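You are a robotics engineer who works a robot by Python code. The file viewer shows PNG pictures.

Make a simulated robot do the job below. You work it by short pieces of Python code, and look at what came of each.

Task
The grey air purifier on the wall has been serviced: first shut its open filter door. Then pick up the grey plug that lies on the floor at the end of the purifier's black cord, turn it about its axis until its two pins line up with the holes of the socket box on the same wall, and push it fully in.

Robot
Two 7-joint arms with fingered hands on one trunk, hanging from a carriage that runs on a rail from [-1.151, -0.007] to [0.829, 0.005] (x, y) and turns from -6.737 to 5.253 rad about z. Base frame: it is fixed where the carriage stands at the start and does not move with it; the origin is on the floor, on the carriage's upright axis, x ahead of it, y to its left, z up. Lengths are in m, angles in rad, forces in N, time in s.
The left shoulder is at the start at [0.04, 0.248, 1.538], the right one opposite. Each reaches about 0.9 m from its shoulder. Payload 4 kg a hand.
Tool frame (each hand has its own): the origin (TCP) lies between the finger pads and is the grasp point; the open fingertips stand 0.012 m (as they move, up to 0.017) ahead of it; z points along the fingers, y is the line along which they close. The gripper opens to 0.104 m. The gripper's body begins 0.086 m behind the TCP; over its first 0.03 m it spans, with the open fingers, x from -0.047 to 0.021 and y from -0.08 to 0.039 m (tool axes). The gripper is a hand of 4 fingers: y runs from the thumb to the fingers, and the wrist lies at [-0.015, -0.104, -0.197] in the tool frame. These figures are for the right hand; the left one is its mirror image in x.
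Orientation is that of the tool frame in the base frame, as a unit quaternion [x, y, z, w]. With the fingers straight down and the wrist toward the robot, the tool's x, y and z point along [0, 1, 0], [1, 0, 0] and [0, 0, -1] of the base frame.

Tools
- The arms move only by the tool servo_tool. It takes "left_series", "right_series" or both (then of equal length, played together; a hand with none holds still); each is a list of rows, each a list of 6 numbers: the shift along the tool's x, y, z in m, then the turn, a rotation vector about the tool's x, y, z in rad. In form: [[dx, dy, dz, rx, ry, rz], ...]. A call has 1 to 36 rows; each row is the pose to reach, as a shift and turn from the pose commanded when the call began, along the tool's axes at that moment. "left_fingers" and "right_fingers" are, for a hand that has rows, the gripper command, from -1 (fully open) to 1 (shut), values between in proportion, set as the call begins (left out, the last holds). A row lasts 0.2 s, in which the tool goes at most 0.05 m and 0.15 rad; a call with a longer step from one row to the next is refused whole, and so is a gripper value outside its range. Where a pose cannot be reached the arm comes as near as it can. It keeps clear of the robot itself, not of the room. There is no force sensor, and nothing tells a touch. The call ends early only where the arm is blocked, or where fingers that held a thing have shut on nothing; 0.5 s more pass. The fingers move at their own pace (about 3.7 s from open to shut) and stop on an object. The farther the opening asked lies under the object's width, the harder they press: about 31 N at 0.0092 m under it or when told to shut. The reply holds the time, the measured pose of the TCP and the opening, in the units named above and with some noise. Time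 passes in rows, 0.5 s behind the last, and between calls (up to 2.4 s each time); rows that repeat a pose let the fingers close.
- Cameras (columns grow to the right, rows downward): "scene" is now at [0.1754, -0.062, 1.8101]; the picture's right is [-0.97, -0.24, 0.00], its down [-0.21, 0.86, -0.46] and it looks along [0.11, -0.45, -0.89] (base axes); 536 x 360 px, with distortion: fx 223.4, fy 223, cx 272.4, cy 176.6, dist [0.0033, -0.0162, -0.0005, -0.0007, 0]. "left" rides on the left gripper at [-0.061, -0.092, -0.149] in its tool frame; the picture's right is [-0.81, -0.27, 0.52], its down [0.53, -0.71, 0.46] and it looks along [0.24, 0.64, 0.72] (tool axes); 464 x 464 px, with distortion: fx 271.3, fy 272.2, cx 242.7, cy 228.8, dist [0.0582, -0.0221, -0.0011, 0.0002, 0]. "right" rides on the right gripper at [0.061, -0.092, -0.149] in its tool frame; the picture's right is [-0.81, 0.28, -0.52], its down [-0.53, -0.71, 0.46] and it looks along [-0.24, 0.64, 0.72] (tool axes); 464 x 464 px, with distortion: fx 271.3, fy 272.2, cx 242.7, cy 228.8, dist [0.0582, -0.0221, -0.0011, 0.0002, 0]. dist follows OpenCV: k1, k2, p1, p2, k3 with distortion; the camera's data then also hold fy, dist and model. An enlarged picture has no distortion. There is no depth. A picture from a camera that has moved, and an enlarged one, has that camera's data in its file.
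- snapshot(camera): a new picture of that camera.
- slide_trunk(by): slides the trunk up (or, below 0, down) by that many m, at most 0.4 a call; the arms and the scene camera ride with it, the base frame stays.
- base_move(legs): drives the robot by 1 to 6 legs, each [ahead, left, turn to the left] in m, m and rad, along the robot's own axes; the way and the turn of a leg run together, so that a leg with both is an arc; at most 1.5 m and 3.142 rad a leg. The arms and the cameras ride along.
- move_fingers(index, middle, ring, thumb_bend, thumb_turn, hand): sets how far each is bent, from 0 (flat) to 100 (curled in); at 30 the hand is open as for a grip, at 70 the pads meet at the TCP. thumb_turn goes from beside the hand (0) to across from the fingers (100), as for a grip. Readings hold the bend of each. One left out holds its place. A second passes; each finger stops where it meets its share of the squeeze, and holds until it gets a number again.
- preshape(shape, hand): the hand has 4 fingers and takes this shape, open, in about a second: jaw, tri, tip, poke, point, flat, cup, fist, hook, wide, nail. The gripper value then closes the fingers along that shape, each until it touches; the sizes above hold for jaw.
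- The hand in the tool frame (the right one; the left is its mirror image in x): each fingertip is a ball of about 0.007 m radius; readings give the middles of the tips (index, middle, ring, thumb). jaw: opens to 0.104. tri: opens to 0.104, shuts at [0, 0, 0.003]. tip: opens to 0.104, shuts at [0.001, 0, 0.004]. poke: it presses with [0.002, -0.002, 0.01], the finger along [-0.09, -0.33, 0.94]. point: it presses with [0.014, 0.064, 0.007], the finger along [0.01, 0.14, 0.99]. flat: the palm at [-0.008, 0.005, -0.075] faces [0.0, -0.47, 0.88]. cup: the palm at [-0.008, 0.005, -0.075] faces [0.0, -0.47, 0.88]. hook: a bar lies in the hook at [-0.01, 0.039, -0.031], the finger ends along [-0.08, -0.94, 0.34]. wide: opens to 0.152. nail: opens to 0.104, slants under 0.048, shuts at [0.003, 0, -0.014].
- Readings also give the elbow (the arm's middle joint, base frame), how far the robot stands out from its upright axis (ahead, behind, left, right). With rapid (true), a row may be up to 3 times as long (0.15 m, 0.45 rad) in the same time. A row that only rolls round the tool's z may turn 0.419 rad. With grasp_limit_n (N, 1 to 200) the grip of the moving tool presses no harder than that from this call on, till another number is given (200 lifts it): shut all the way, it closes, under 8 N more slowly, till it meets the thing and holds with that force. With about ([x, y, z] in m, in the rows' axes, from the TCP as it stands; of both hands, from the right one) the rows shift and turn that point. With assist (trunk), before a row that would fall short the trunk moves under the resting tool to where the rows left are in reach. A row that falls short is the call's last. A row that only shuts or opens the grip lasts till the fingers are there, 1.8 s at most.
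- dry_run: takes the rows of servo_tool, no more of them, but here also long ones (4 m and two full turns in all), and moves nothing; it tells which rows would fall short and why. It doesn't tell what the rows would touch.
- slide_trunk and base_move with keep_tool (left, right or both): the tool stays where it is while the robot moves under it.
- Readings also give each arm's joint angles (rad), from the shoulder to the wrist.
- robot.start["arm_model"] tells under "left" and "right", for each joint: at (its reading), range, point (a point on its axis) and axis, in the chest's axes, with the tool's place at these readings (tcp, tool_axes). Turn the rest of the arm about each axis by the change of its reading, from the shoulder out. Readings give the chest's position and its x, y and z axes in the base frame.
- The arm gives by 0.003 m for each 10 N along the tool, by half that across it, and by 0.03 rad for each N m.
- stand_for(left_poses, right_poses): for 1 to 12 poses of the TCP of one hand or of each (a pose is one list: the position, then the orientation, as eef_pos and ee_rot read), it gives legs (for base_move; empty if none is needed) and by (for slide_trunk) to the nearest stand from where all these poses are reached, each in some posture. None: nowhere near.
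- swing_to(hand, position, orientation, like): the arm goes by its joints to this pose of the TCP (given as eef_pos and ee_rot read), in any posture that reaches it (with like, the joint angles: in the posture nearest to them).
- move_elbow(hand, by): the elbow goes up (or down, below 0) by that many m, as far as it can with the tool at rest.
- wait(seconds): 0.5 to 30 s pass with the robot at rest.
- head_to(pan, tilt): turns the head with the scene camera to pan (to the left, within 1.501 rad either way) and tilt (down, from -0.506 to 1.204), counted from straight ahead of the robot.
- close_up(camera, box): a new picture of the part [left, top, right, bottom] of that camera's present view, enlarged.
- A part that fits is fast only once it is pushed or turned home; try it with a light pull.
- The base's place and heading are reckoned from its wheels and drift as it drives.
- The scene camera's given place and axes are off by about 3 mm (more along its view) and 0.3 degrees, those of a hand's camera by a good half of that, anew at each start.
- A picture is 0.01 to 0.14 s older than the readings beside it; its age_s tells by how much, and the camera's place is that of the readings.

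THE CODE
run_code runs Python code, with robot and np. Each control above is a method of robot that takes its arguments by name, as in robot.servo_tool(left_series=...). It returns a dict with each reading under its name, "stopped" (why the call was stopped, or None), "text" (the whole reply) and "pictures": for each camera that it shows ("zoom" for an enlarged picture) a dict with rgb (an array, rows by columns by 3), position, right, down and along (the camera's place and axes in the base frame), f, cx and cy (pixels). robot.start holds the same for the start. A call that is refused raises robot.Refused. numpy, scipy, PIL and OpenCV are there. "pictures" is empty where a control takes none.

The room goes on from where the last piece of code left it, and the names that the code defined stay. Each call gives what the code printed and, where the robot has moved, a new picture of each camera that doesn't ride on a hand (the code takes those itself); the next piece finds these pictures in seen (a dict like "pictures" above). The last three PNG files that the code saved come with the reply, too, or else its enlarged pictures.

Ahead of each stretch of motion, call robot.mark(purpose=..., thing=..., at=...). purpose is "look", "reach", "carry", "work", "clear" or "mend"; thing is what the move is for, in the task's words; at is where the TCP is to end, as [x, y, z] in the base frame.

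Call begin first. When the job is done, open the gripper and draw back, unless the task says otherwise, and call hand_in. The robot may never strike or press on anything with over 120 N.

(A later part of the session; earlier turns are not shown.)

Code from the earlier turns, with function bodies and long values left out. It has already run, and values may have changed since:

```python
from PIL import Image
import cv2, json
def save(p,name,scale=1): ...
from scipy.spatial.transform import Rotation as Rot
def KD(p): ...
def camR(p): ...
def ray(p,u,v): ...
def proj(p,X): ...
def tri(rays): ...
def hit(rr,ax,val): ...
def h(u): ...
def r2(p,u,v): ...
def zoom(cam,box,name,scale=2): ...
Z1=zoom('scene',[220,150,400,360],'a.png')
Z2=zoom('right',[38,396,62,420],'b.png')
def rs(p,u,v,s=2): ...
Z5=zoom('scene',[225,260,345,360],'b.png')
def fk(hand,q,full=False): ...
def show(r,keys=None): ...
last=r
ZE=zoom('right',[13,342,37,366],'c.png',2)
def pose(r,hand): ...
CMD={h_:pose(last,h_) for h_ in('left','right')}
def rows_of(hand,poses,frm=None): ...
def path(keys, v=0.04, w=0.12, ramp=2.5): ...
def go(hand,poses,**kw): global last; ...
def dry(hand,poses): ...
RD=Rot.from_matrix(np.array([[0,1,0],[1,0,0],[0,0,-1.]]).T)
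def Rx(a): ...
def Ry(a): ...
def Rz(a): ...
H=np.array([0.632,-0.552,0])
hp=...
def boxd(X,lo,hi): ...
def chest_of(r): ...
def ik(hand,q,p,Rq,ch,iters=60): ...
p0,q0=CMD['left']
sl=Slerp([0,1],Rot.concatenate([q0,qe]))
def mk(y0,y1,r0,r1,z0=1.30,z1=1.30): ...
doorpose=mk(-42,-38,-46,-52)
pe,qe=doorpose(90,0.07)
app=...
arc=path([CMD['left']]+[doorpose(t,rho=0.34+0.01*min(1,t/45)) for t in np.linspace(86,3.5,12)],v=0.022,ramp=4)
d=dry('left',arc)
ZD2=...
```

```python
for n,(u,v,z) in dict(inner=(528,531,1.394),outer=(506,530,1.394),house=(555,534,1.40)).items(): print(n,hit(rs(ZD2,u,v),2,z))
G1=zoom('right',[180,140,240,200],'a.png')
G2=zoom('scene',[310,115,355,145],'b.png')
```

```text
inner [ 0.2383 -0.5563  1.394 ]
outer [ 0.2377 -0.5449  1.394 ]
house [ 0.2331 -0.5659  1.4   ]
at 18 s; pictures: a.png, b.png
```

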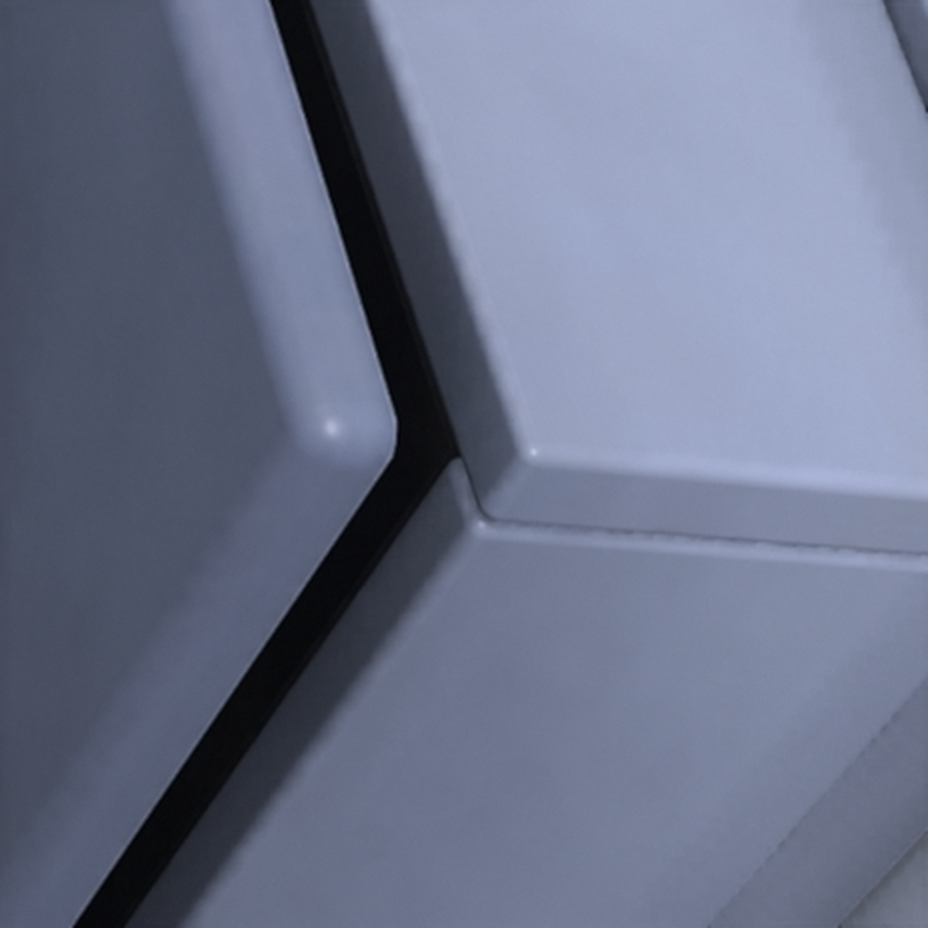

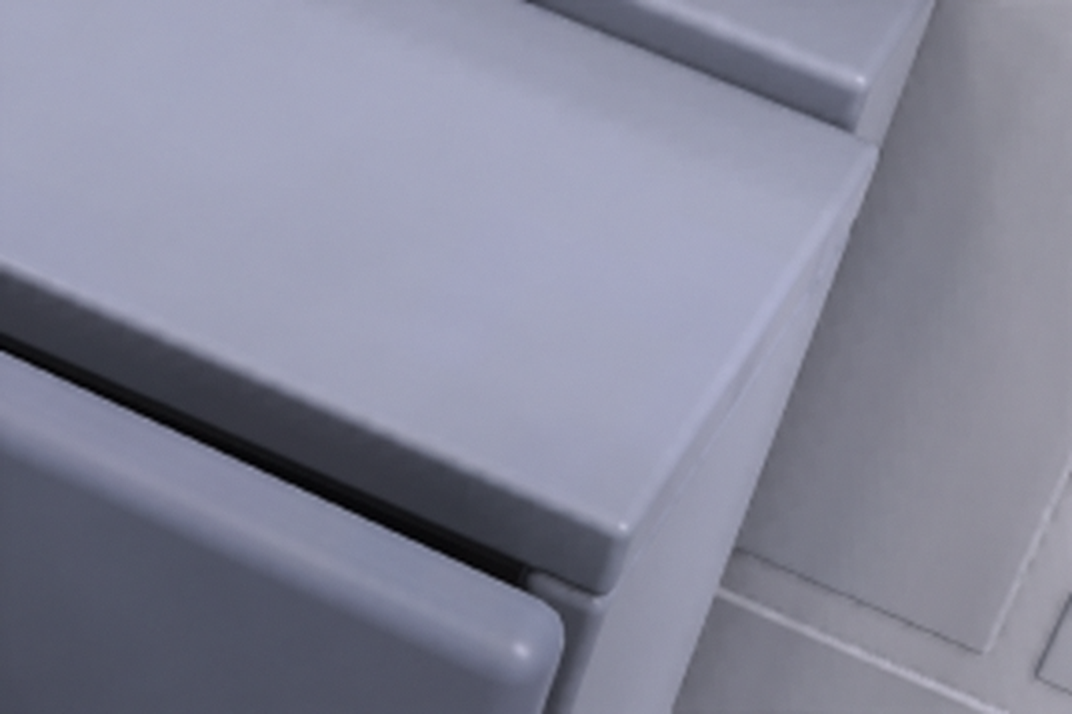

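```python
p,q=CMD['left']
go('left',path([(p,q),(p+[0,-0.018,0],q)],v=0.004,ramp=2))
print(last['left_fingertips'])
G1=zoom('right',[180,140,240,200],'a.png')
G2=zoom('scene',[310,115,355,145],'b.png')
G3=zoom('right',[120,110,230,220],'c.png')
```

```text
t 19.2 stopped None pos [ 0.2917 -0.5337  1.3001] err [-0.0011 -0.0005  0.0001] rot err [ 0.0039 -0.0012  0.0028] gap 0.0055 q [1.079, 0.145, -1.346, 1.503, -2.7, 0.782, -1.271] elbow [0.4233, -0.0062, 1.3889] chest [-0.0001, -0.0, 1.538]
{"left joints allow a turn about the tool's z of": [2.094, -1.92]}
[[-0.0056, 0.0091, 0.0044], [0.0099, 0.01, 0.0039], [0.028, 0.0108, 0.0004], [0.0005, -0.0098, 0.0026]]
at 19 s; pictures: scene, a.png, b.png, c.png
```

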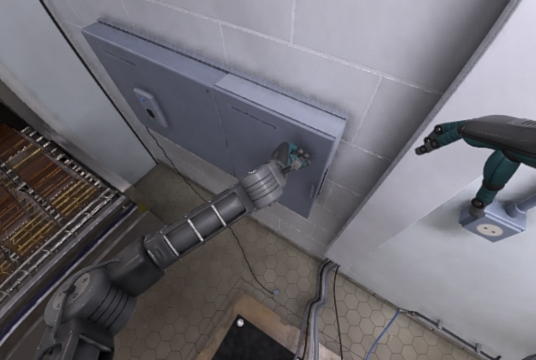

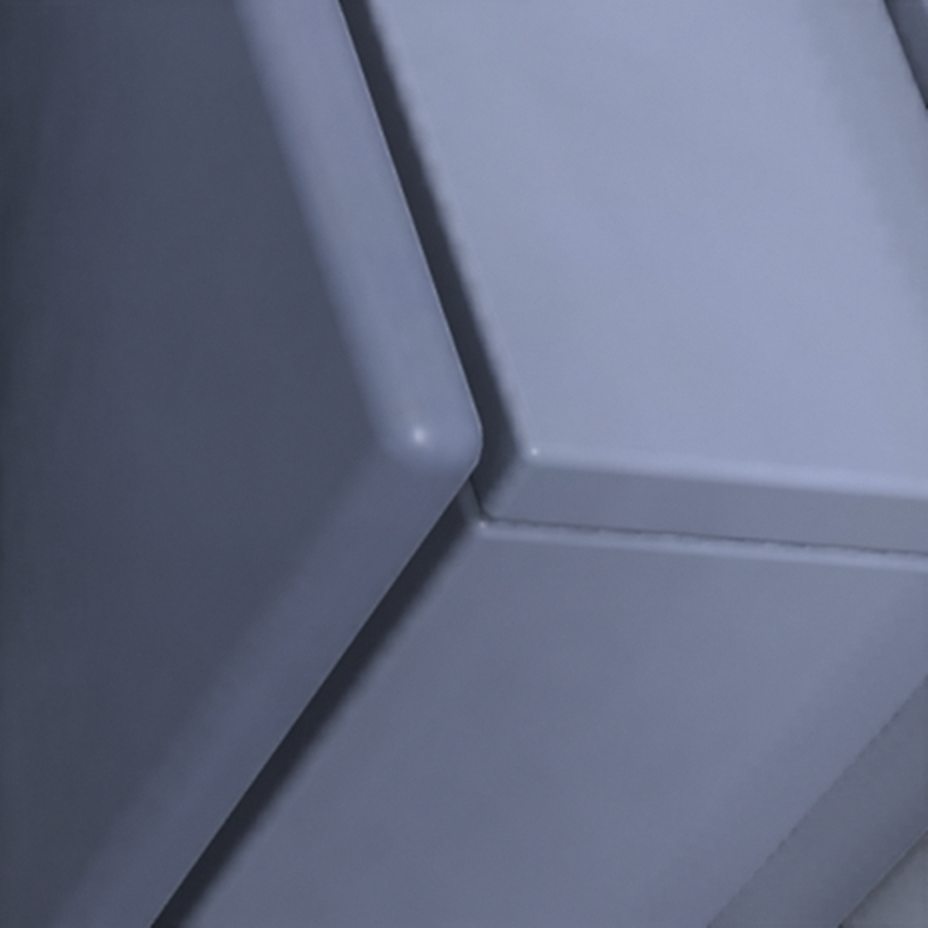

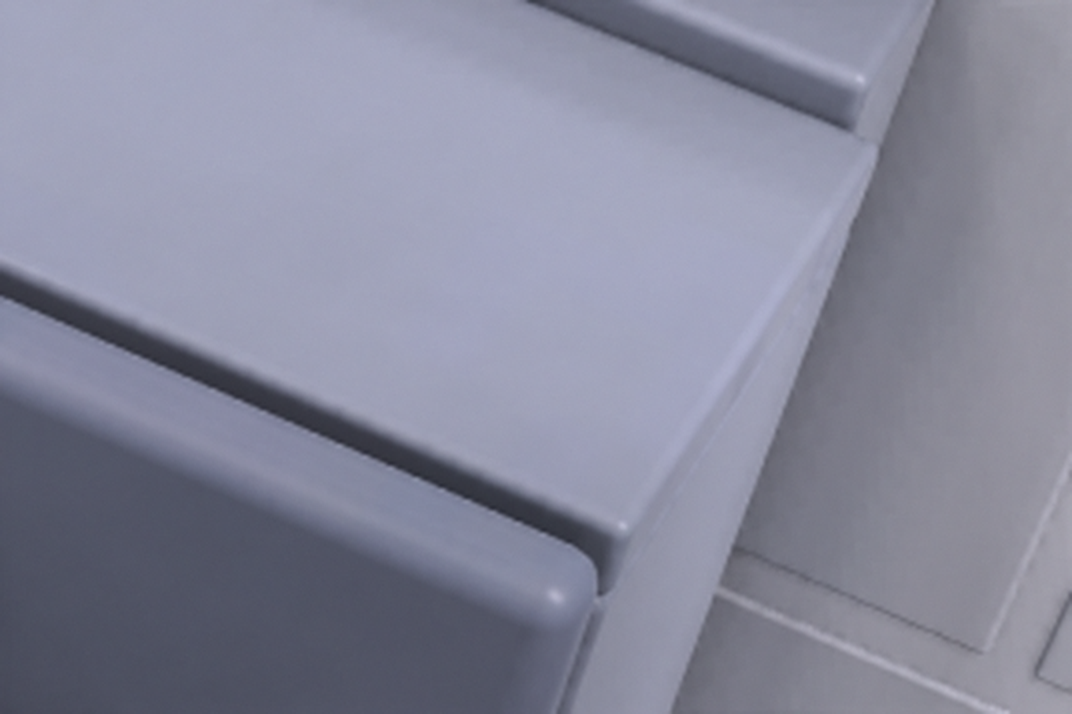

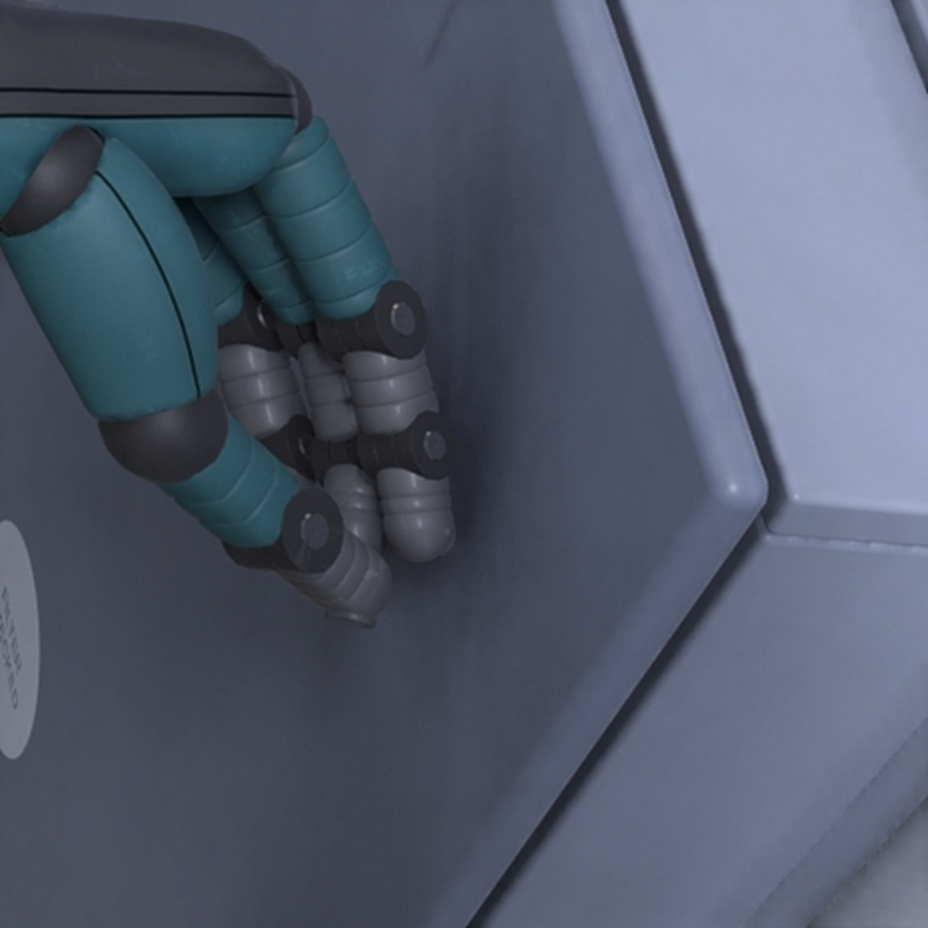

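```python
p,q=CMD['left']
go('left',path([(p,q),(p+[0,-0.0045,0],q)],v=0.002,ramp=1))
print(last['left_fingertips'])
G1b=zoom('right',[180,140,240,200],'a.png')
G2b=zoom('scene',[205,60,355,160],'b.png')
```

```text
t 20.2 stopped None pos [ 0.2938 -0.5383  1.2994] err [ 0.001  -0.0006 -0.0006] rot err [ 0.0039 -0.0012  0.0028] gap 0.0055 q [1.086, 0.133, -1.346, 1.48, -2.691, 0.777, -1.278] elbow [0.423, -0.0125, 1.3899] chest [-0.0001, 0.0001, 1.538]
{"left joints allow a turn about the tool's z of": [2.094, -1.92]}
[[-0.0056, 0.0091, 0.0044], [0.0099, 0.01, 0.0039], [0.028, 0.0108, 0.0004], [0.0005, -0.0098, 0.0026]]
at 20 s; pictures: scene, a.png, b.png
```

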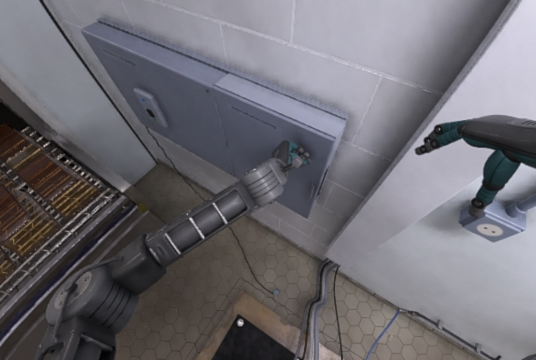

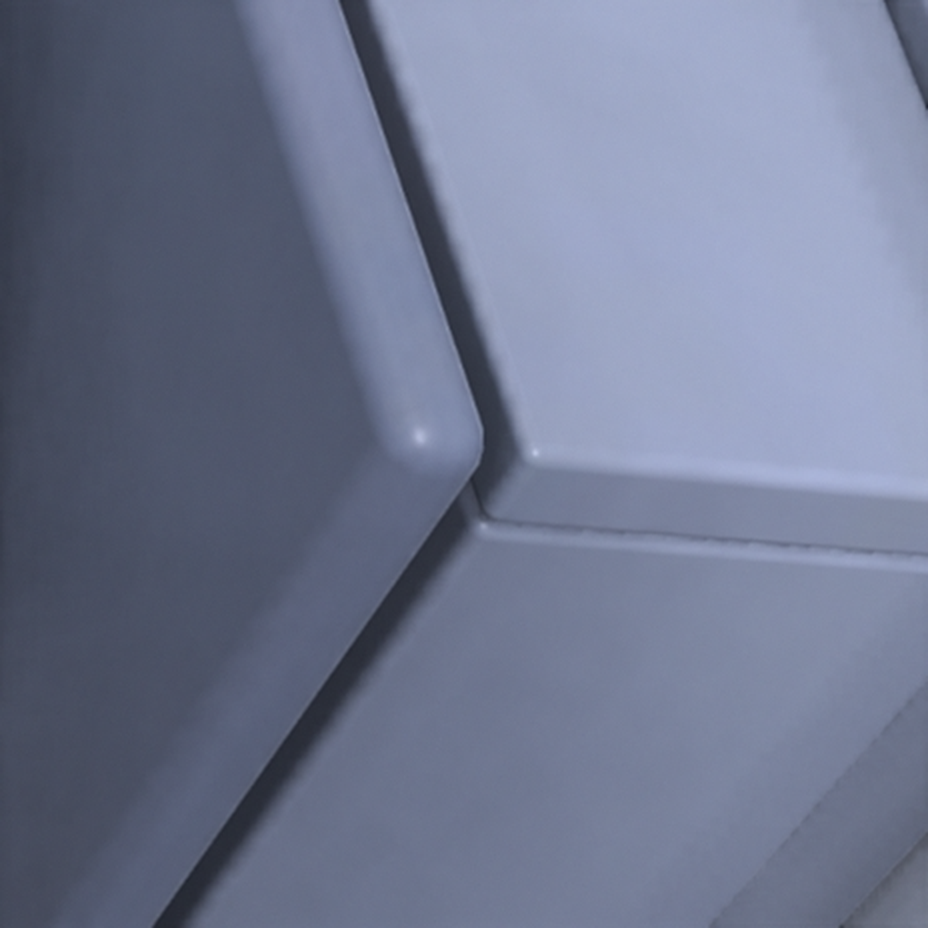

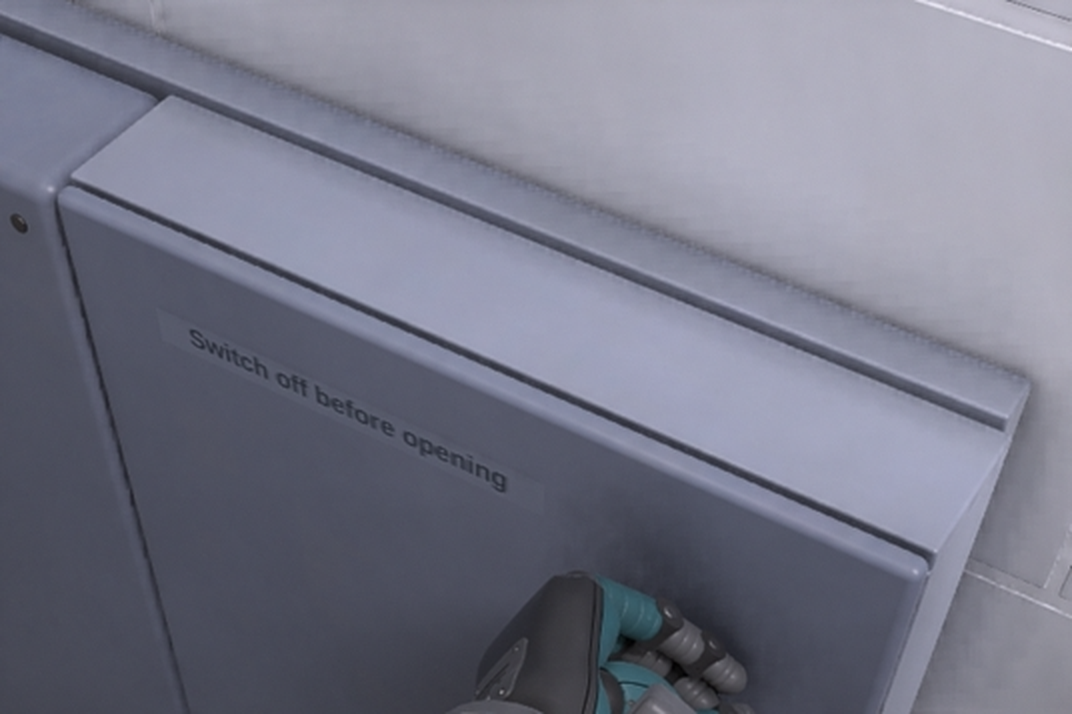

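```python
from scipy.optimize import least_squares
from scipy import ndimage as ndi
import itertools
def plugmask(p,thr=None):
    a=ndi.gaussian_filter(p['rgb'].astype(float),(1,1,0)); s=(a[...,2]-a[...,0])/(a.sum(2)/3+20)
    bg=np.median(s); 
    m=s>(thr if thr is not None else bg+0.09)
    m&=a.sum(2)/3>55
    m=ndi.binary_opening(m,iterations=3); lab,n=ndi.label(m); m=lab==1+np.argmax(ndi.sum(m,lab,range(1,n+1)))
    return ndi.binary_fill_holes(m)
ANG=np.linspace(0,2*np.pi,72,endpoint=False); DIRS=np.c_[np.cos(ANG),np.sin(ANG)]
SG=np.array(list(itertools.product([-1,1],repeat=3)))
def supp_mask(m):
    v,u=np.nonzero(m); return (np.c_[u,v]@DIRS.T).max(0)+0.3
i_=np.arange(300)+.5; SPH=np.c_[np.sqrt(1-(1-2*i_/300)**2)*np.cos(2.39996*i_),np.sqrt(1-(1-2*i_/300)**2)*np.sin(2.39996*i_),1-2*i_/300]
def boxpts(c,R,hs,r,cam=None):
    C=c+R.apply(SG*(np.array(hs)-r))
    if cam is None: return (C[:,None]+r*SPH[None]).reshape(-1,3)
    out=[]
    for k in C:
        d=k-np.array(cam['position']); d/=np.linalg.norm(d); u=np.cross(d,cam['down']); u/=np.linalg.norm(u); w=np.cross(d,u)
        out.append(k+r*(DIRS[:,:1]*u+DIRS[:,1:]*w))
    return np.concatenate(out)
def supp_model(p,c,R,hs,r): return (proj(p,boxpts(c,R,hs,r,p))@DIRS.T).max(0)
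def draw(p,c,R,hs,r,off=(0,0),extra=[],sc=2):
    im=cv2.resize(p['rgb'].astype(np.uint8),None,fx=sc,fy=sc,interpolation=cv2.INTER_CUBIC)
    f=lambda X:((proj(p,X)+off+.5)*sc-.5)
    hull=cv2.convexHull((f(boxpts(c,R,hs,r,p))*16).astype(np.int32)); cv2.polylines(im,[hull],True,(255,255,0),1,cv2.LINE_AA,4)
    for k,col in enumerate([(255,0,0),(0,255,0),(0,0,255)]):
        e=np.eye(3)[k]; u=(f([c+R.apply(e*hs[k]),c+R.apply(e*(hs[k]+0.012))])*16).astype(int); cv2.line(im,tuple(u[0]),tuple(u[1]),col,1,cv2.LINE_AA,4)
    for X in extra:
        u=(f([X])[0]*16).astype(int); cv2.circle(im,tuple(u),48,(255,0,255),1,cv2.LINE_AA,4)
    return im
ZB2=zoom('scene',[261,283,291,303],None)
views=[Z2,ZB2,ZE]; sup=[supp_mask(plugmask(p)) for p in views]
cd=hit(rs(Z2,415,250),2,0.02)-hit(rs(Z2,482,480),2,0.02); print('cord dir',cd,np.degrees(np.arctan2(cd[1],cd[0])))
# plug frame: x toward the cord, z along the pins
Rp0=Rz(np.degrees(np.arctan2(cd[1],cd[0])))*Ry(25)*Rx(180)
def res(x):
    R=Rot.from_rotvec(x[:3])*Rp0; c=np.array([x[3],x[4],0.03])
    return np.concatenate([supp_model(p,c,R,x[5:8],x[8])+DIRS@x[9+2*i:11+2*i]-sup[i] for i,p in enumerate(views)]+[x[9:]*0.02])
o=least_squares(res,np.r_[0,0,0,0.225,-0.305,0.02,0.02,0.014,0.005,np.zeros(6)],x_scale=np.r_[[.1]*3,[.002]*6,[5]*6])
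x=o.x; Rp=Rot.from_rotvec(x[:3])*Rp0; cp=np.array([x[3],x[4],0.03]); print(x,np.std(o.fun)); print(Rp.as_matrix())
ims=[draw(p,cp,Rp,x[5:8],x[8],x[9+2*i:11+2*i],sc=1)[:357] for i,p in enumerate(views)]
Image.fromarray(np.concatenate(ims,1)).save('a.png')
for n,(u,v,z) in dict(d1=(72,187,1.394),h1=(70,177,1.40),d2=(921,557,1.394),h2=(933,551,1.40)).items(): print(n,hit(rs(G2b,u,v),2,z))
ZH=zoom('scene',[170,240,400,360],'b.png')
```

```text
cord dir [0.0208 0.0251 0.    ] 50.33422941179623
[ -0.2095  -0.1973   0.1074   0.2268  -0.3004   0.0201   0.0179   0.012    0.0061  -3.3689   5.4997  14.2669 -21.3867   5.383   -2.8762] 0.35067956782912535
[[ 0.5914  0.8049 -0.0491]
 [ 0.6688 -0.5236 -0.5278]
 [-0.4505  0.2792 -0.848 ]]
d1 [ 0.6311 -0.5654  1.394 ]
h1 [ 0.6295 -0.5644  1.4   ]
d2 [ 0.2405 -0.5689  1.394 ]
h2 [ 0.2371 -0.5679  1.4   ]
at 20 s; pictures: a.png, b.png
```

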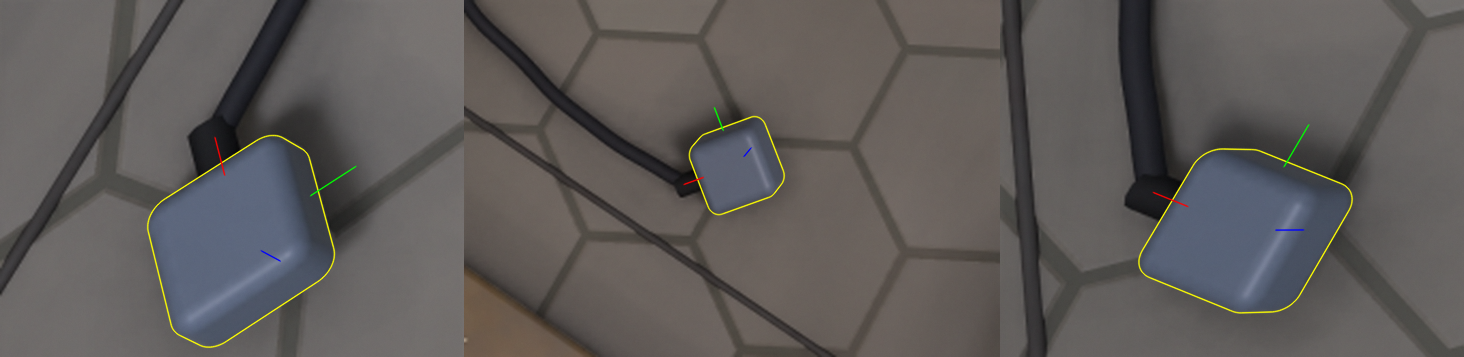

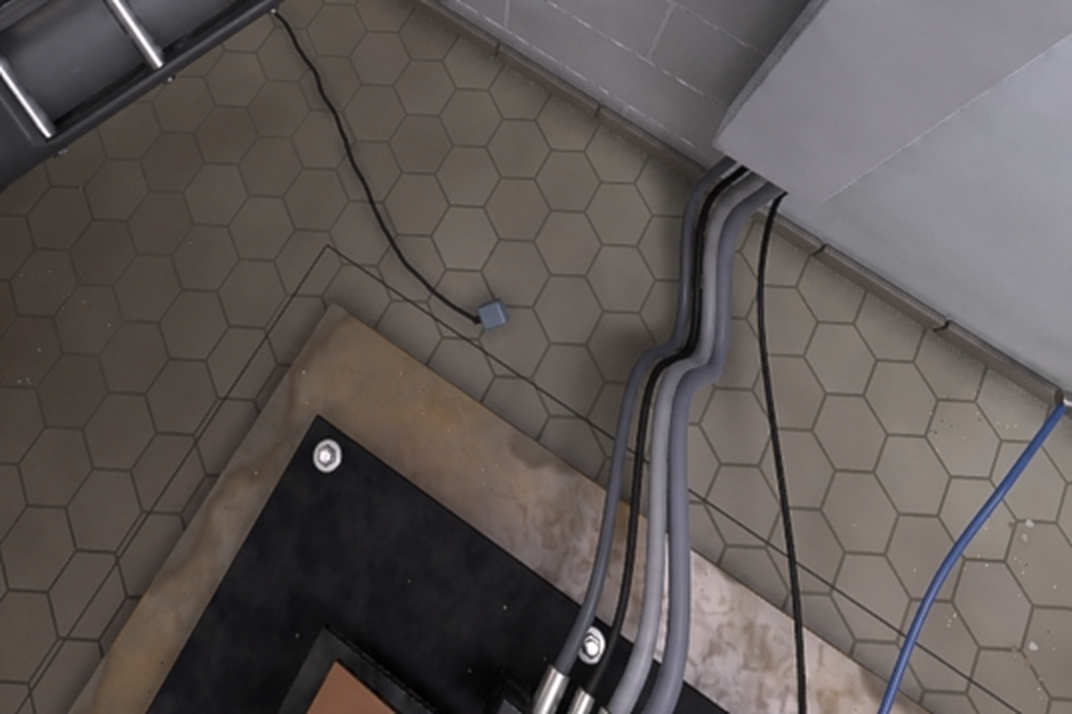

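```python
print('orange',tri([rs(Z5,395,466),rs(ZH,336,661)]))
print('block',tri([rs(Z5,362,431),rs(ZH,326,628)]))
print('black plate',tri([rs(Z5,260,187),rs(ZH,317,415)]))
print('bolt',tri([rs(Z5,291,232),rs(ZH,327,455)]))
print('tan',tri([rs(Z5,229,38),rs(ZH,331,305)]))
print('ferrule',tri([rs(Z5,686,360),rs(ZH,559,673)]))
print('hose bend',tri([rs(Z1,522,338),rs(ZH,650,352)]))
print('wire',tri([rs(Z1,288,352),rs(ZH,327,246)]))
ZI=zoom('scene',[0,0,536,360],'a.png',2)
ZJ=zoom('right',[0,0,464,464],'b.png',2)
Rg=Rp*Rz(180); cpl=np.array([0.227,-0.303,0.023]); pg=cpl-Rg.apply([0.0025,0,0.008])
def pl(p,q): return [float(x) for x in np.r_[p,q.as_quat()]]
print(robot.stand_for(left_poses=[pl(pg,Rg),pl(pg-Rg.apply([0,0,0.08]),Rg)]))
print(robot.stand_for(right_poses=[pl(pg,Rg),pl(pg-Rg.apply([0,0,0.08]),Rg)]))
```

```text
orange (array([0.1772, 0.1179, 0.2127]), array([0.0018, 0.0018]))
block (array([0.2092, 0.1031, 0.1906]), array([0.0007, 0.0007]))
black plate (array([ 0.3722, -0.0581,  0.0266]), array([0.0022, 0.0022]))
bolt (array([ 0.3298, -0.0265,  0.025 ]), array([0.002, 0.002]))
tan (array([ 0.4454, -0.1862,  0.0234]), array([0.001, 0.001]))
ferrule (array([-0.0516, -0.018 ,  0.2091]), array([0.0007, 0.0007]))
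hose bend (array([ 0.0084, -0.3799,  0.1727]), array([0.0034, 0.0034]))
wire (array([ 0.5046, -0.251 ,  0.0111]), array([0.0011, 0.0011]))
{'stopped': None, 'text': 'legs: None\nby: None', 'legs': None, 'by': None, 'pictures': {}}
{'stopped': None, 'text': 'legs: None\nby: None', 'legs': None, 'by': None, 'pictures': {}}
at 20 s; pictures: scene, a.png, b.png
```

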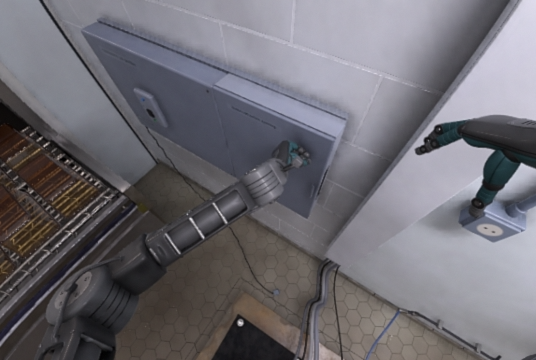

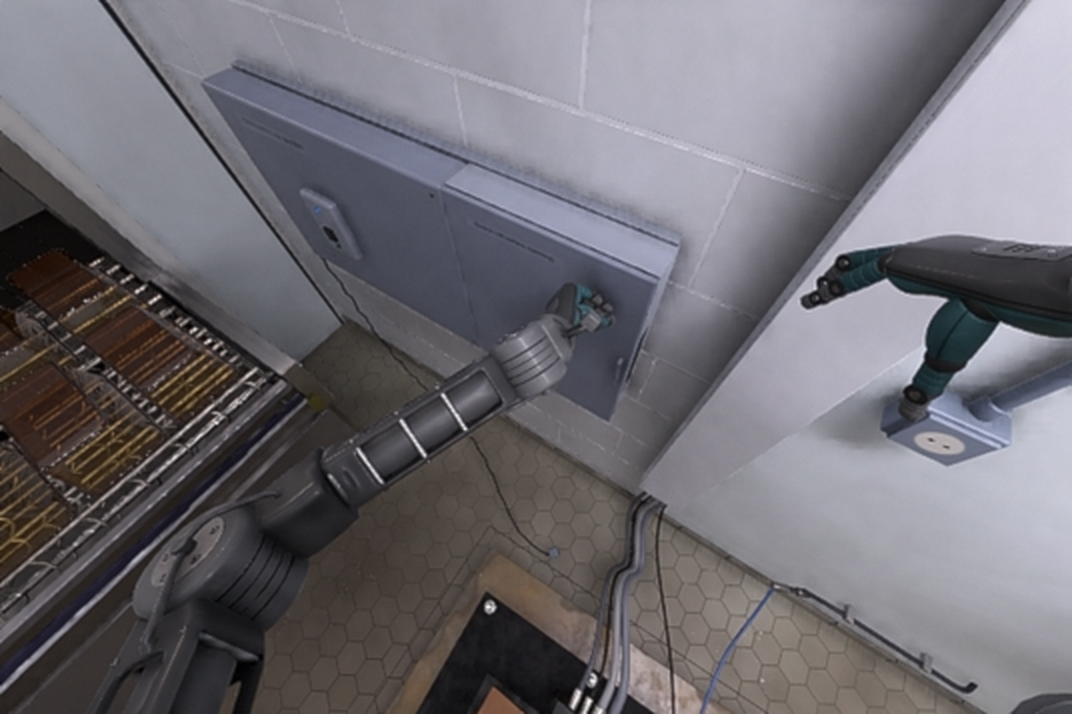

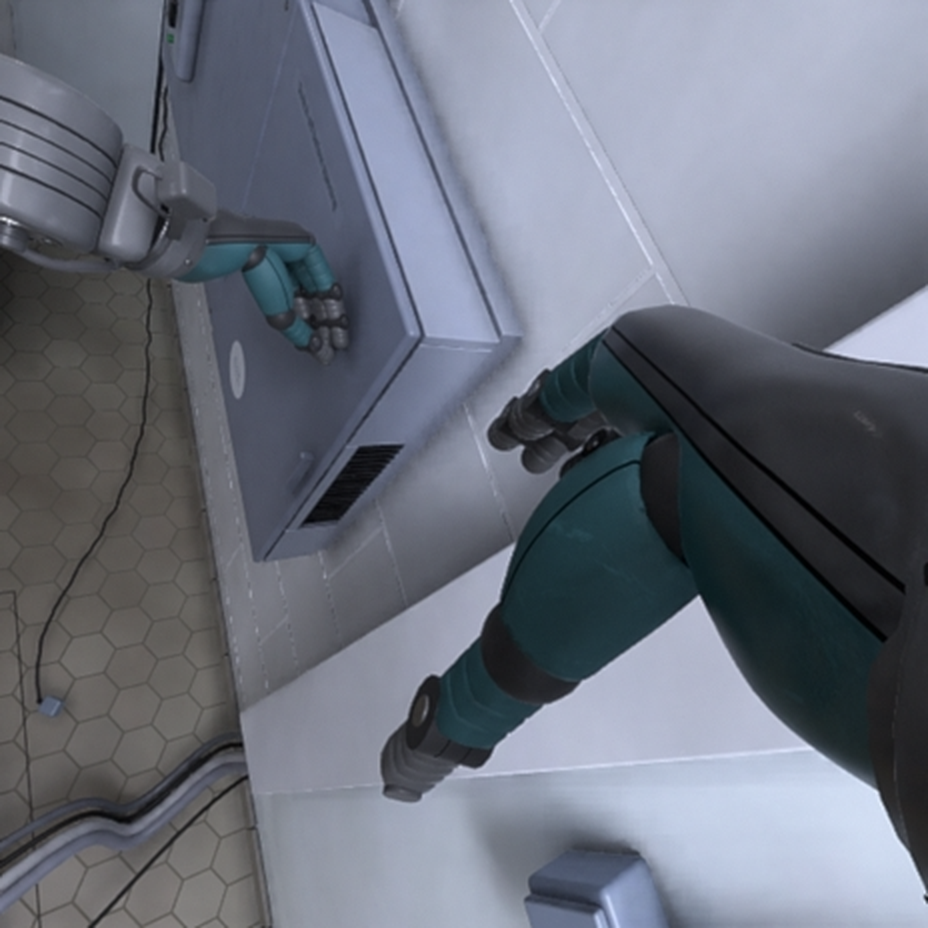

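```python
for hand in('left','right'):
    for z in(0.03,0.1):
        for yaw in(0,-90,147):
            print(hand,z,yaw,robot.stand_for(**{hand+'_poses':[pl(np.array([0.227,-0.303,z]),Rz(yaw)*RD)]})['text'].replace('\n',' '))
    for dz in (0,0.01,0.03,0.1):
        print(hand,'tilt',dz,robot.stand_for(**{hand+'_poses':[pl(pg+[0,0,dz],Rg)]})['text'].replace('\n',' '))
```

```text
left 0.03 0 legs: None by: None
left 0.03 -90 legs: None by: None
left 0.03 147 legs: None by: None
left 0.1 0 legs: None by: None
left 0.1 -90 legs: [[0.0219, 0.0185, 0.0], [0.0, 0.0, -1.571]] by: -0.6
left 0.1 147 legs: None by: None
left tilt 0 legs: None by: None
left tilt 0.01 legs: None by: None
left tilt 0.03 legs: None by: None
left tilt 0.1 legs: [[0.0, 0.0, -1.047]] by: -0.6
right 0.03 0 legs: None by: None
right 0.03 -90 legs: None by: None
right 0.03 147 legs: None by: None
right 0.1 0 legs: [[0.0862, 0.0728, 0.0], [0.0, 0.0, 0.524]] by: -0.6
right 0.1 -90 legs: [[0.2108, 0.1779, 0.0]] by: -0.6
right 0.1 147 legs: None by: None
right tilt 0 legs: None by: None
right tilt 0.01 legs: None by: None
right tilt 0.03 legs: None by: None
right tilt 0.1 legs: [[0.2984, 0.2518, 0.0]] by: -0.6
at 20 s; pictures: scene
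```

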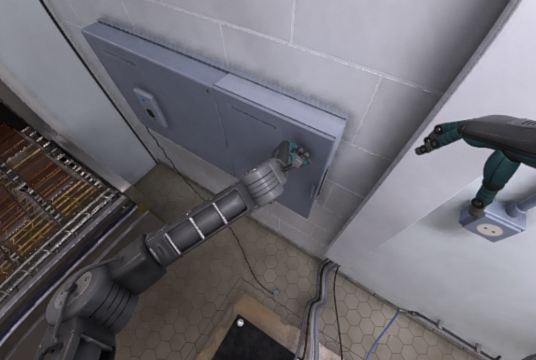

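```python
def chest(x,hd,z): return np.array([x,0,z]),Rot.from_euler('z',hd).as_matrix()
p0,q0=CMD['left']
rv=(Rg*q0.inv()).as_rotvec(); print(rv,np.linalg.norm(rv))
if rv[2]<0: rv=rv*(1-2*np.pi/np.linalg.norm(rv))
Qs=lambda s:Rot.from_rotvec(rv*s)*q0
pA=np.array([0.25,-0.26,0.93])
ret=path([(p0,q0),(p0+[0,0.04,-0.003],Qs(0.04)),(np.array([0.285,-0.41,1.24]),Qs(0.3)),(np.array([0.27,-0.32,1.09]),Qs(0.65)),(pA,Qs(1))],v=0.04,w=0.135)
print(len(ret)); d=dry('left',ret)
q=last['left_joint angles']; ch=chest_of(last)
for i,(p,Q) in enumerate(ret):
    q,e,pts=ik('left',q,p,Q,ch)
    if i%4==0 or i==len(ret)-1: print(i,q.round(2),round(e,4),pts[3].round(2),pts[5].round(2))
for hd in np.linspace(-0.7,-2.05,10):
    q,e,pts=ik('left',q,pA,Rg,chest(0,hd,1.538)); print(round(hd,2),q.round(2),round(e,4),pts[3].round(2))
for s in np.linspace(0,1,8):
    q,e,pts=ik('left',q,(pA-[0,0,0.66])*(1-s)+pg*s,Rg,chest(0,-2.05,0.878)); print(round(s,2),q.round(2),round(e,4),pts[3].round(2))
```

```text
[0.8538 1.7566 2.3147] 3.028636056949698
25
every row is in reach
left fingertips at the last pose, as now bent (base frame): [[0.246, -0.254, 0.921], [0.235, -0.265, 0.929], [0.225, -0.274, 0.94], [0.257, -0.267, 0.93]]
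0 [ 1.06  0.17 -1.33  1.56 -2.72  0.83 -1.23] 0.0 [0.43 0.   1.39] [ 0.31 -0.33  1.41]
4 [ 0.88  0.25 -1.25  1.84 -2.82  1.24 -0.84] 0.0 [0.42 0.04 1.34] [ 0.27 -0.27  1.41]
8 [ 0.71  0.22 -1.18  1.88 -2.83  1.53 -0.48] 0.0 [0.39 0.06 1.3 ] [ 0.25 -0.26  1.4 ]
12 [ 0.52  0.19 -1.08  1.84 -2.79  1.65 -0.16] 0.0 [0.34 0.08 1.26] [ 0.25 -0.25  1.35]
16 [ 0.34  0.14 -0.95  1.71 -2.71  1.65  0.11] 0.0 [0.3  0.1  1.24] [ 0.27 -0.25  1.29]
20 [ 0.2   0.08 -0.77  1.52 -2.6   1.57  0.31] 0.0 [0.26 0.11 1.22] [ 0.31 -0.24  1.21]
24 [ 0.15  0.01 -0.62  1.29 -2.48  1.48  0.41] 0.0 [0.24 0.11 1.22] [ 0.33 -0.22  1.13]
-0.7 [ 0.15  0.01 -0.61  1.29 -2.48  1.48  0.41] 0.0 [0.24 0.11 1.22]
-0.85 [ 0.05  0.11 -0.52  1.43 -2.45  1.45  0.47] 0.0001 [0.26 0.11 1.22]
-1.0 [-0.05  0.19 -0.42  1.55 -2.42  1.42  0.53] 0.0 [0.28 0.12 1.22]
-1.15 [-0.18  0.26 -0.32  1.65 -2.38  1.37  0.57] 0.0 [0.3  0.12 1.22]
-1.3 [-0.31  0.31 -0.21  1.74 -2.34  1.3   0.61] 0.0 [0.32 0.12 1.23]
-1.45 [-0.46  0.34 -0.09  1.82 -2.29  1.23  0.64] 0.0 [0.34 0.11 1.25]
-1.6 [-0.62  0.34  0.03  1.88 -2.24  1.14  0.65] 0.0 [0.36 0.1  1.27]
-1.75 [-0.78  0.31  0.14  1.92 -2.18  1.04  0.64] 0.0001 [0.37 0.09 1.3 ]
-1.9 [-0.92  0.26  0.23  1.94 -2.1   0.94  0.61] 0.0001 [0.38 0.07 1.33]
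-2.05 [-1.05  0.19  0.3   1.95 -2.    0.85  0.55] 0.0001 [0.38 0.05 1.36]
0.0 [-1.05  0.19  0.3   1.95 -2.    0.85  0.55] 0.0001 [0.38 0.05 0.7 ]
0.14 [-0.97  0.19  0.27  1.82 -1.99  0.82  0.5 ] 0.0 [0.38 0.03 0.67]
0.29 [-0.88  0.2   0.24  1.68 -1.97  0.79  0.44] 0.0 [0.37 0.02 0.65]
0.43 [-0.78  0.19  0.21  1.53 -1.94  0.76  0.37] 0.0 [ 0.36 -0.    0.63]
0.57 [-0.68  0.19  0.19  1.37 -1.89  0.73  0.27] 0.0 [ 0.34 -0.02  0.61]
0.71 [-0.57  0.18  0.18  1.17 -1.83  0.71  0.15] 0.0 [ 0.33 -0.05  0.59]
0.86 [-0.43  0.17  0.19  0.94 -1.76  0.7  -0.02] 0.0 [ 0.3  -0.08  0.58]
1.0 [-0.24  0.16  0.24  0.59 -1.65  0.7  -0.27] 0.0 [ 0.28 -0.14  0.56]
at 20 s; pictures: scene
```

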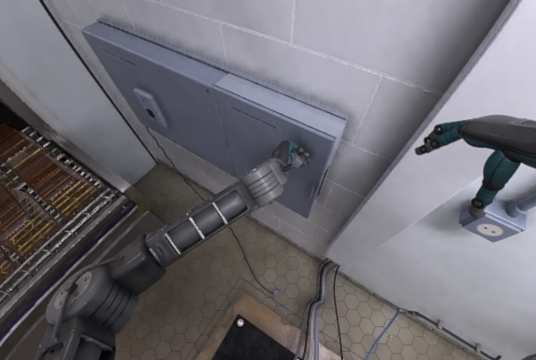

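```python
robot.mark(purpose='reach',thing='grey plug',at=[float(x) for x in pg])
go('left',ret,left_fingers=-1)
L3=robot.snapshot(camera='left')['pictures']['left']; save(L3,'a.png',2)
G1c=zoom('right',[180,140,240,200],'b.png',1)
u=proj(L3,cpl)[0]; print(u)
if 15<u[0]<449 and 15<u[1]<449: P3=zoom('left',[u[0]-18,u[1]-18,u[0]+18,u[1]+18],'c.png')
```

```text
t 25.6 stopped None pos [ 0.2475 -0.259   0.9292] err [-0.0025  0.001  -0.0008] rot err [ 0.003  -0.003   0.0022] gap 0.0949 q [0.323, 0.185, -0.948, 1.29, -2.189, 1.307, 0.578] elbow [0.3025, 0.1134, 1.2394] chest [-0.0001, 0.0001, 1.538]
{"left joints allow a turn about the tool's z of": [2.443, -2.443]}
[458.2982 236.3961]
at 26 s; pictures: scene, a.png, b.png
```

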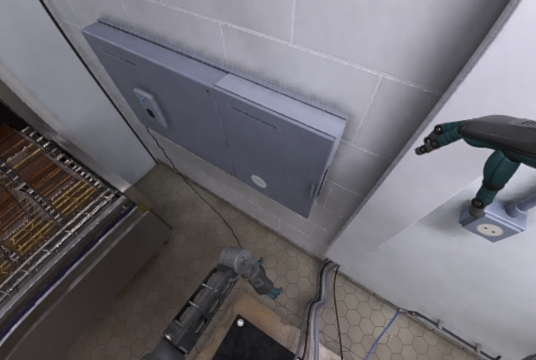

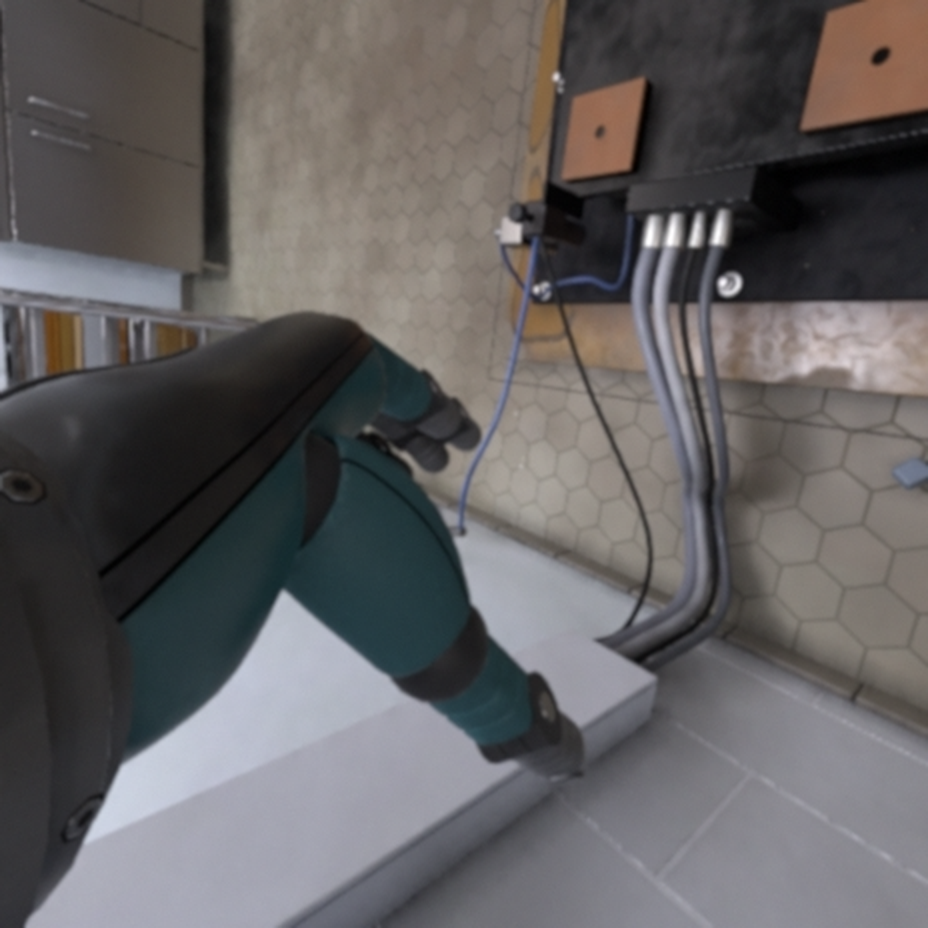

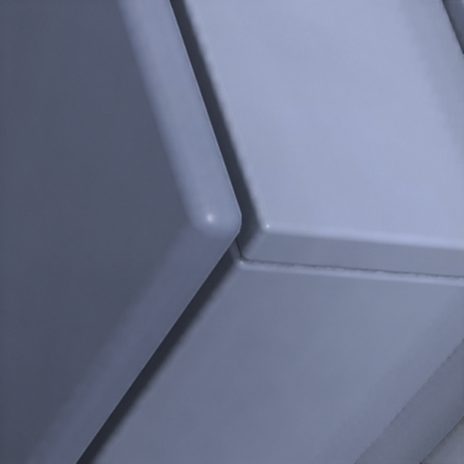

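```python
P3=zoom('left',[440,222,464,250],'a.png')
K1=zoom('scene',[462,208,530,250],None)
r=robot.base_move(legs=[[0,0,-1.35]],keep_tool='left'); show(r); last=r
R2=robot.snapshot(camera='right')['pictures']['right']; save(R2,'b.png',2)
```

```text
stopped: None
time_s: 39.6
left_eef_pos: [0.2527, -0.2559, 0.9308]
left_ee_rot: [-0.434, 0.858, -0.235, -0.144]
left_finger_gap: 0.0949
left_shape: jaw
left_bend: [31.0, 30.0, 30.0, 34.0, 97.0]
left_fingertips: [[-0.006, 0.0574, 0.0031], [0.0111, 0.0584, 0.0034], [0.0276, 0.0589, 0.0004], [0.0, -0.059, 0.0016]]
left_joint angles: [-1.122, 0.894, -0.11, 1.946, -1.92, 0.232, 1.035]
left_elbow: [0.5069, -0.1017, 1.4212]
right_eef_pos: [-0.4368, -0.1415, 1.528]
right_ee_rot: [0.974, -0.227, 0.0, -0.001]
right_finger_gap: 0.1039
right_shape: jaw
right_bend: [30.0, 30.0, 30.0, 30.0, 97.0]
right_fingertips: [[0.0061, 0.0582, 0.0029], [-0.0108, 0.0588, 0.004], [-0.0276, 0.0591, -0.0007], [0.0005, -0.0589, 0.0018]]
right_joint angles: [0.909, 2.243, -0.302, 2.499, 2.014, -1.086, 0.623]
right_elbow: [-0.4121, 0.3107, 1.6804]
trunk travel left (down, up): [-0.661, 0.102]
robot x, y, heading: [-0.0, 0.0006, -2.026]
stands out: [0.395, 0.212, 0.58, 0.591]
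chest position: [-0.0, 0.0001, 1.5386]
chest axes: [[-0.4397, -0.8982, 0.0], [0.8982, -0.4397, 0.0001], [-0.0001, 0.0, 1.0]]
head pan, tilt: [-0.3, 1.002]
at 40 s; pictures: scene, a.png, b.png
```

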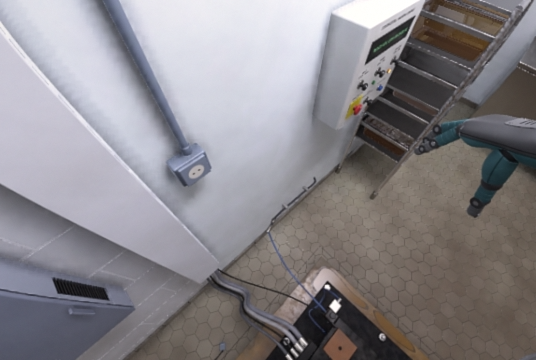

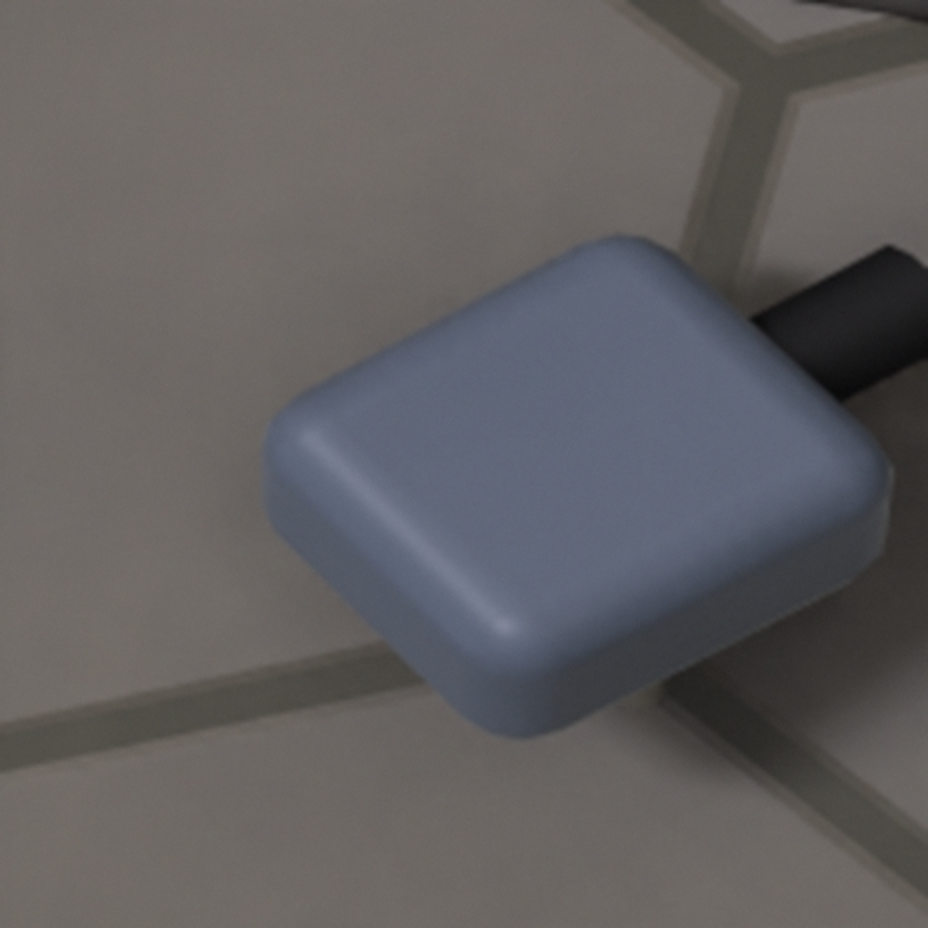

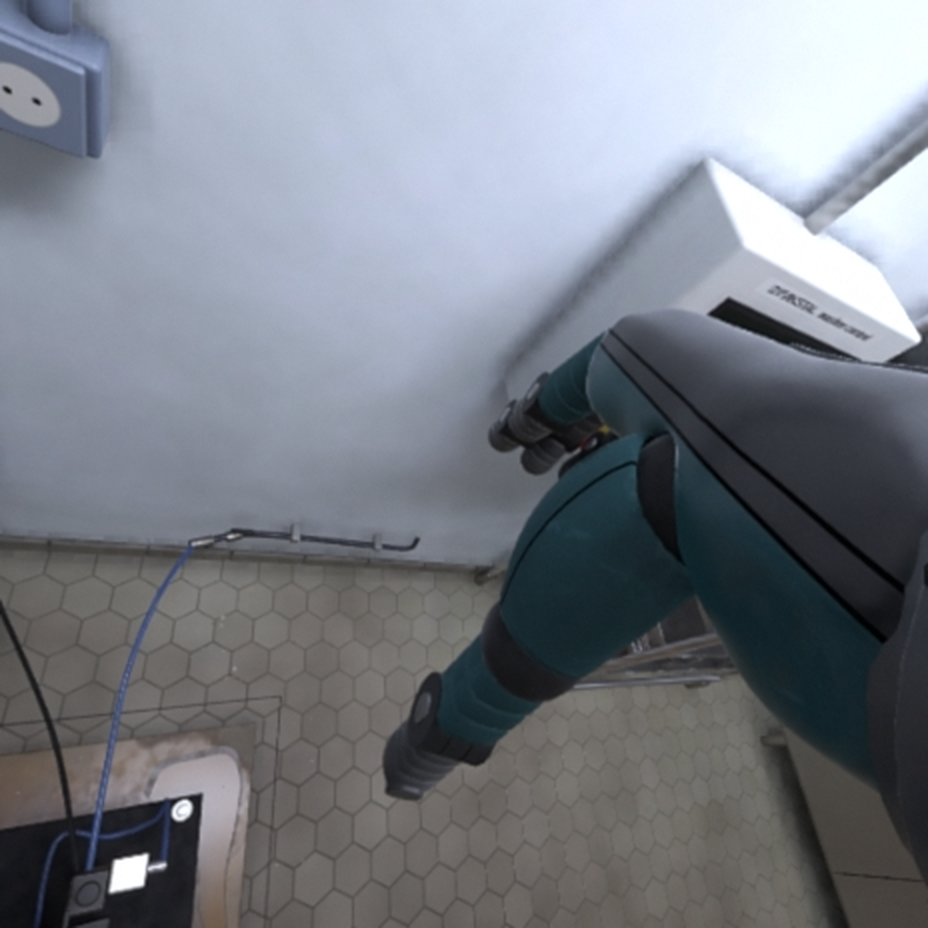

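```python
def zat(cam,X,half,name=None,scale=2):
    p=robot.snapshot(camera=cam)['pictures'][cam]; u=proj(p,X)[0]; Hh,W=p['rgb'].shape[:2]; hx=half*W/Hh
    b=[max(0,u[0]-hx),max(0,u[1]-half),min(W,u[0]+hx),min(Hh,u[1]+half)]
    if b[2]-b[0]<6 or b[3]-b[1]<6 or (np.array(X)-p['position'])@p['along']<0: print(cam,'out of view',u); return None
    return zoom(cam,b,name,scale)
sock=np.array([-0.2,-0.622,1.272])
K2=zat('scene',sock,28,'a.png'); K3=zoom('right',[0,10,70,80],'b.png')
r=robot.slide_trunk(by=-0.3); print(r['stopped'],r['time_s'],r['trunk travel left (down, up)'])
K4=zat('scene',sock,45,'c.png')
if r['stopped'] is None:
    r=robot.slide_trunk(by=max(-0.4,r['trunk travel left (down, up)'][0])); show(r)
last=r
```

```text
None 46.5 [-0.361, 0.402]
stopped: None
time_s: 51.7
left_eef_pos: [0.2526, -0.2557, 0.2717]
left_ee_rot: [-0.434, 0.858, -0.234, -0.143]
left_finger_gap: 0.0949
left_shape: jaw
left_bend: [31.0, 30.0, 30.0, 34.0, 97.0]
left_fingertips: [[-0.006, 0.0574, 0.0031], [0.0111, 0.0584, 0.0034], [0.0276, 0.0589, 0.0004], [0.0, -0.059, 0.0016]]
left_joint angles: [-1.129, 0.895, -0.103, 1.953, -1.925, 0.232, 1.042]
left_elbow: [0.5071, -0.1013, 0.7638]
right_eef_pos: [-0.437, -0.1423, 0.868]
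right_ee_rot: [0.974, -0.227, 0.0, -0.001]
right_finger_gap: 0.1039
right_shape: jaw
right_bend: [30.0, 30.0, 30.0, 30.0, 97.0]
right_fingertips: [[0.0061, 0.0582, 0.0029], [-0.0108, 0.0588, 0.004], [-0.0276, 0.0591, -0.0007], [0.0005, -0.0589, 0.0018]]
right_joint angles: [0.908, 2.241, -0.297, 2.496, 2.018, -1.089, 0.621]
right_elbow: [-0.4159, 0.3104, 1.0192]
trunk travel left (down, up): [0.0, 0.763]
robot x, y, heading: [-0.0, 0.0006, -2.026]
stands out: [0.395, 0.213, 0.58, 0.591]
chest position: [-0.0003, 0.0008, 0.8769]
chest axes: [[-0.4396, -0.8982, 0.0], [0.8982, -0.4396, 0.0], [0.0, 0.0, 1.0]]
head pan, tilt: [-0.3, 1.002]
at 52 s; pictures: scene, a.png, b.png, c.png
```

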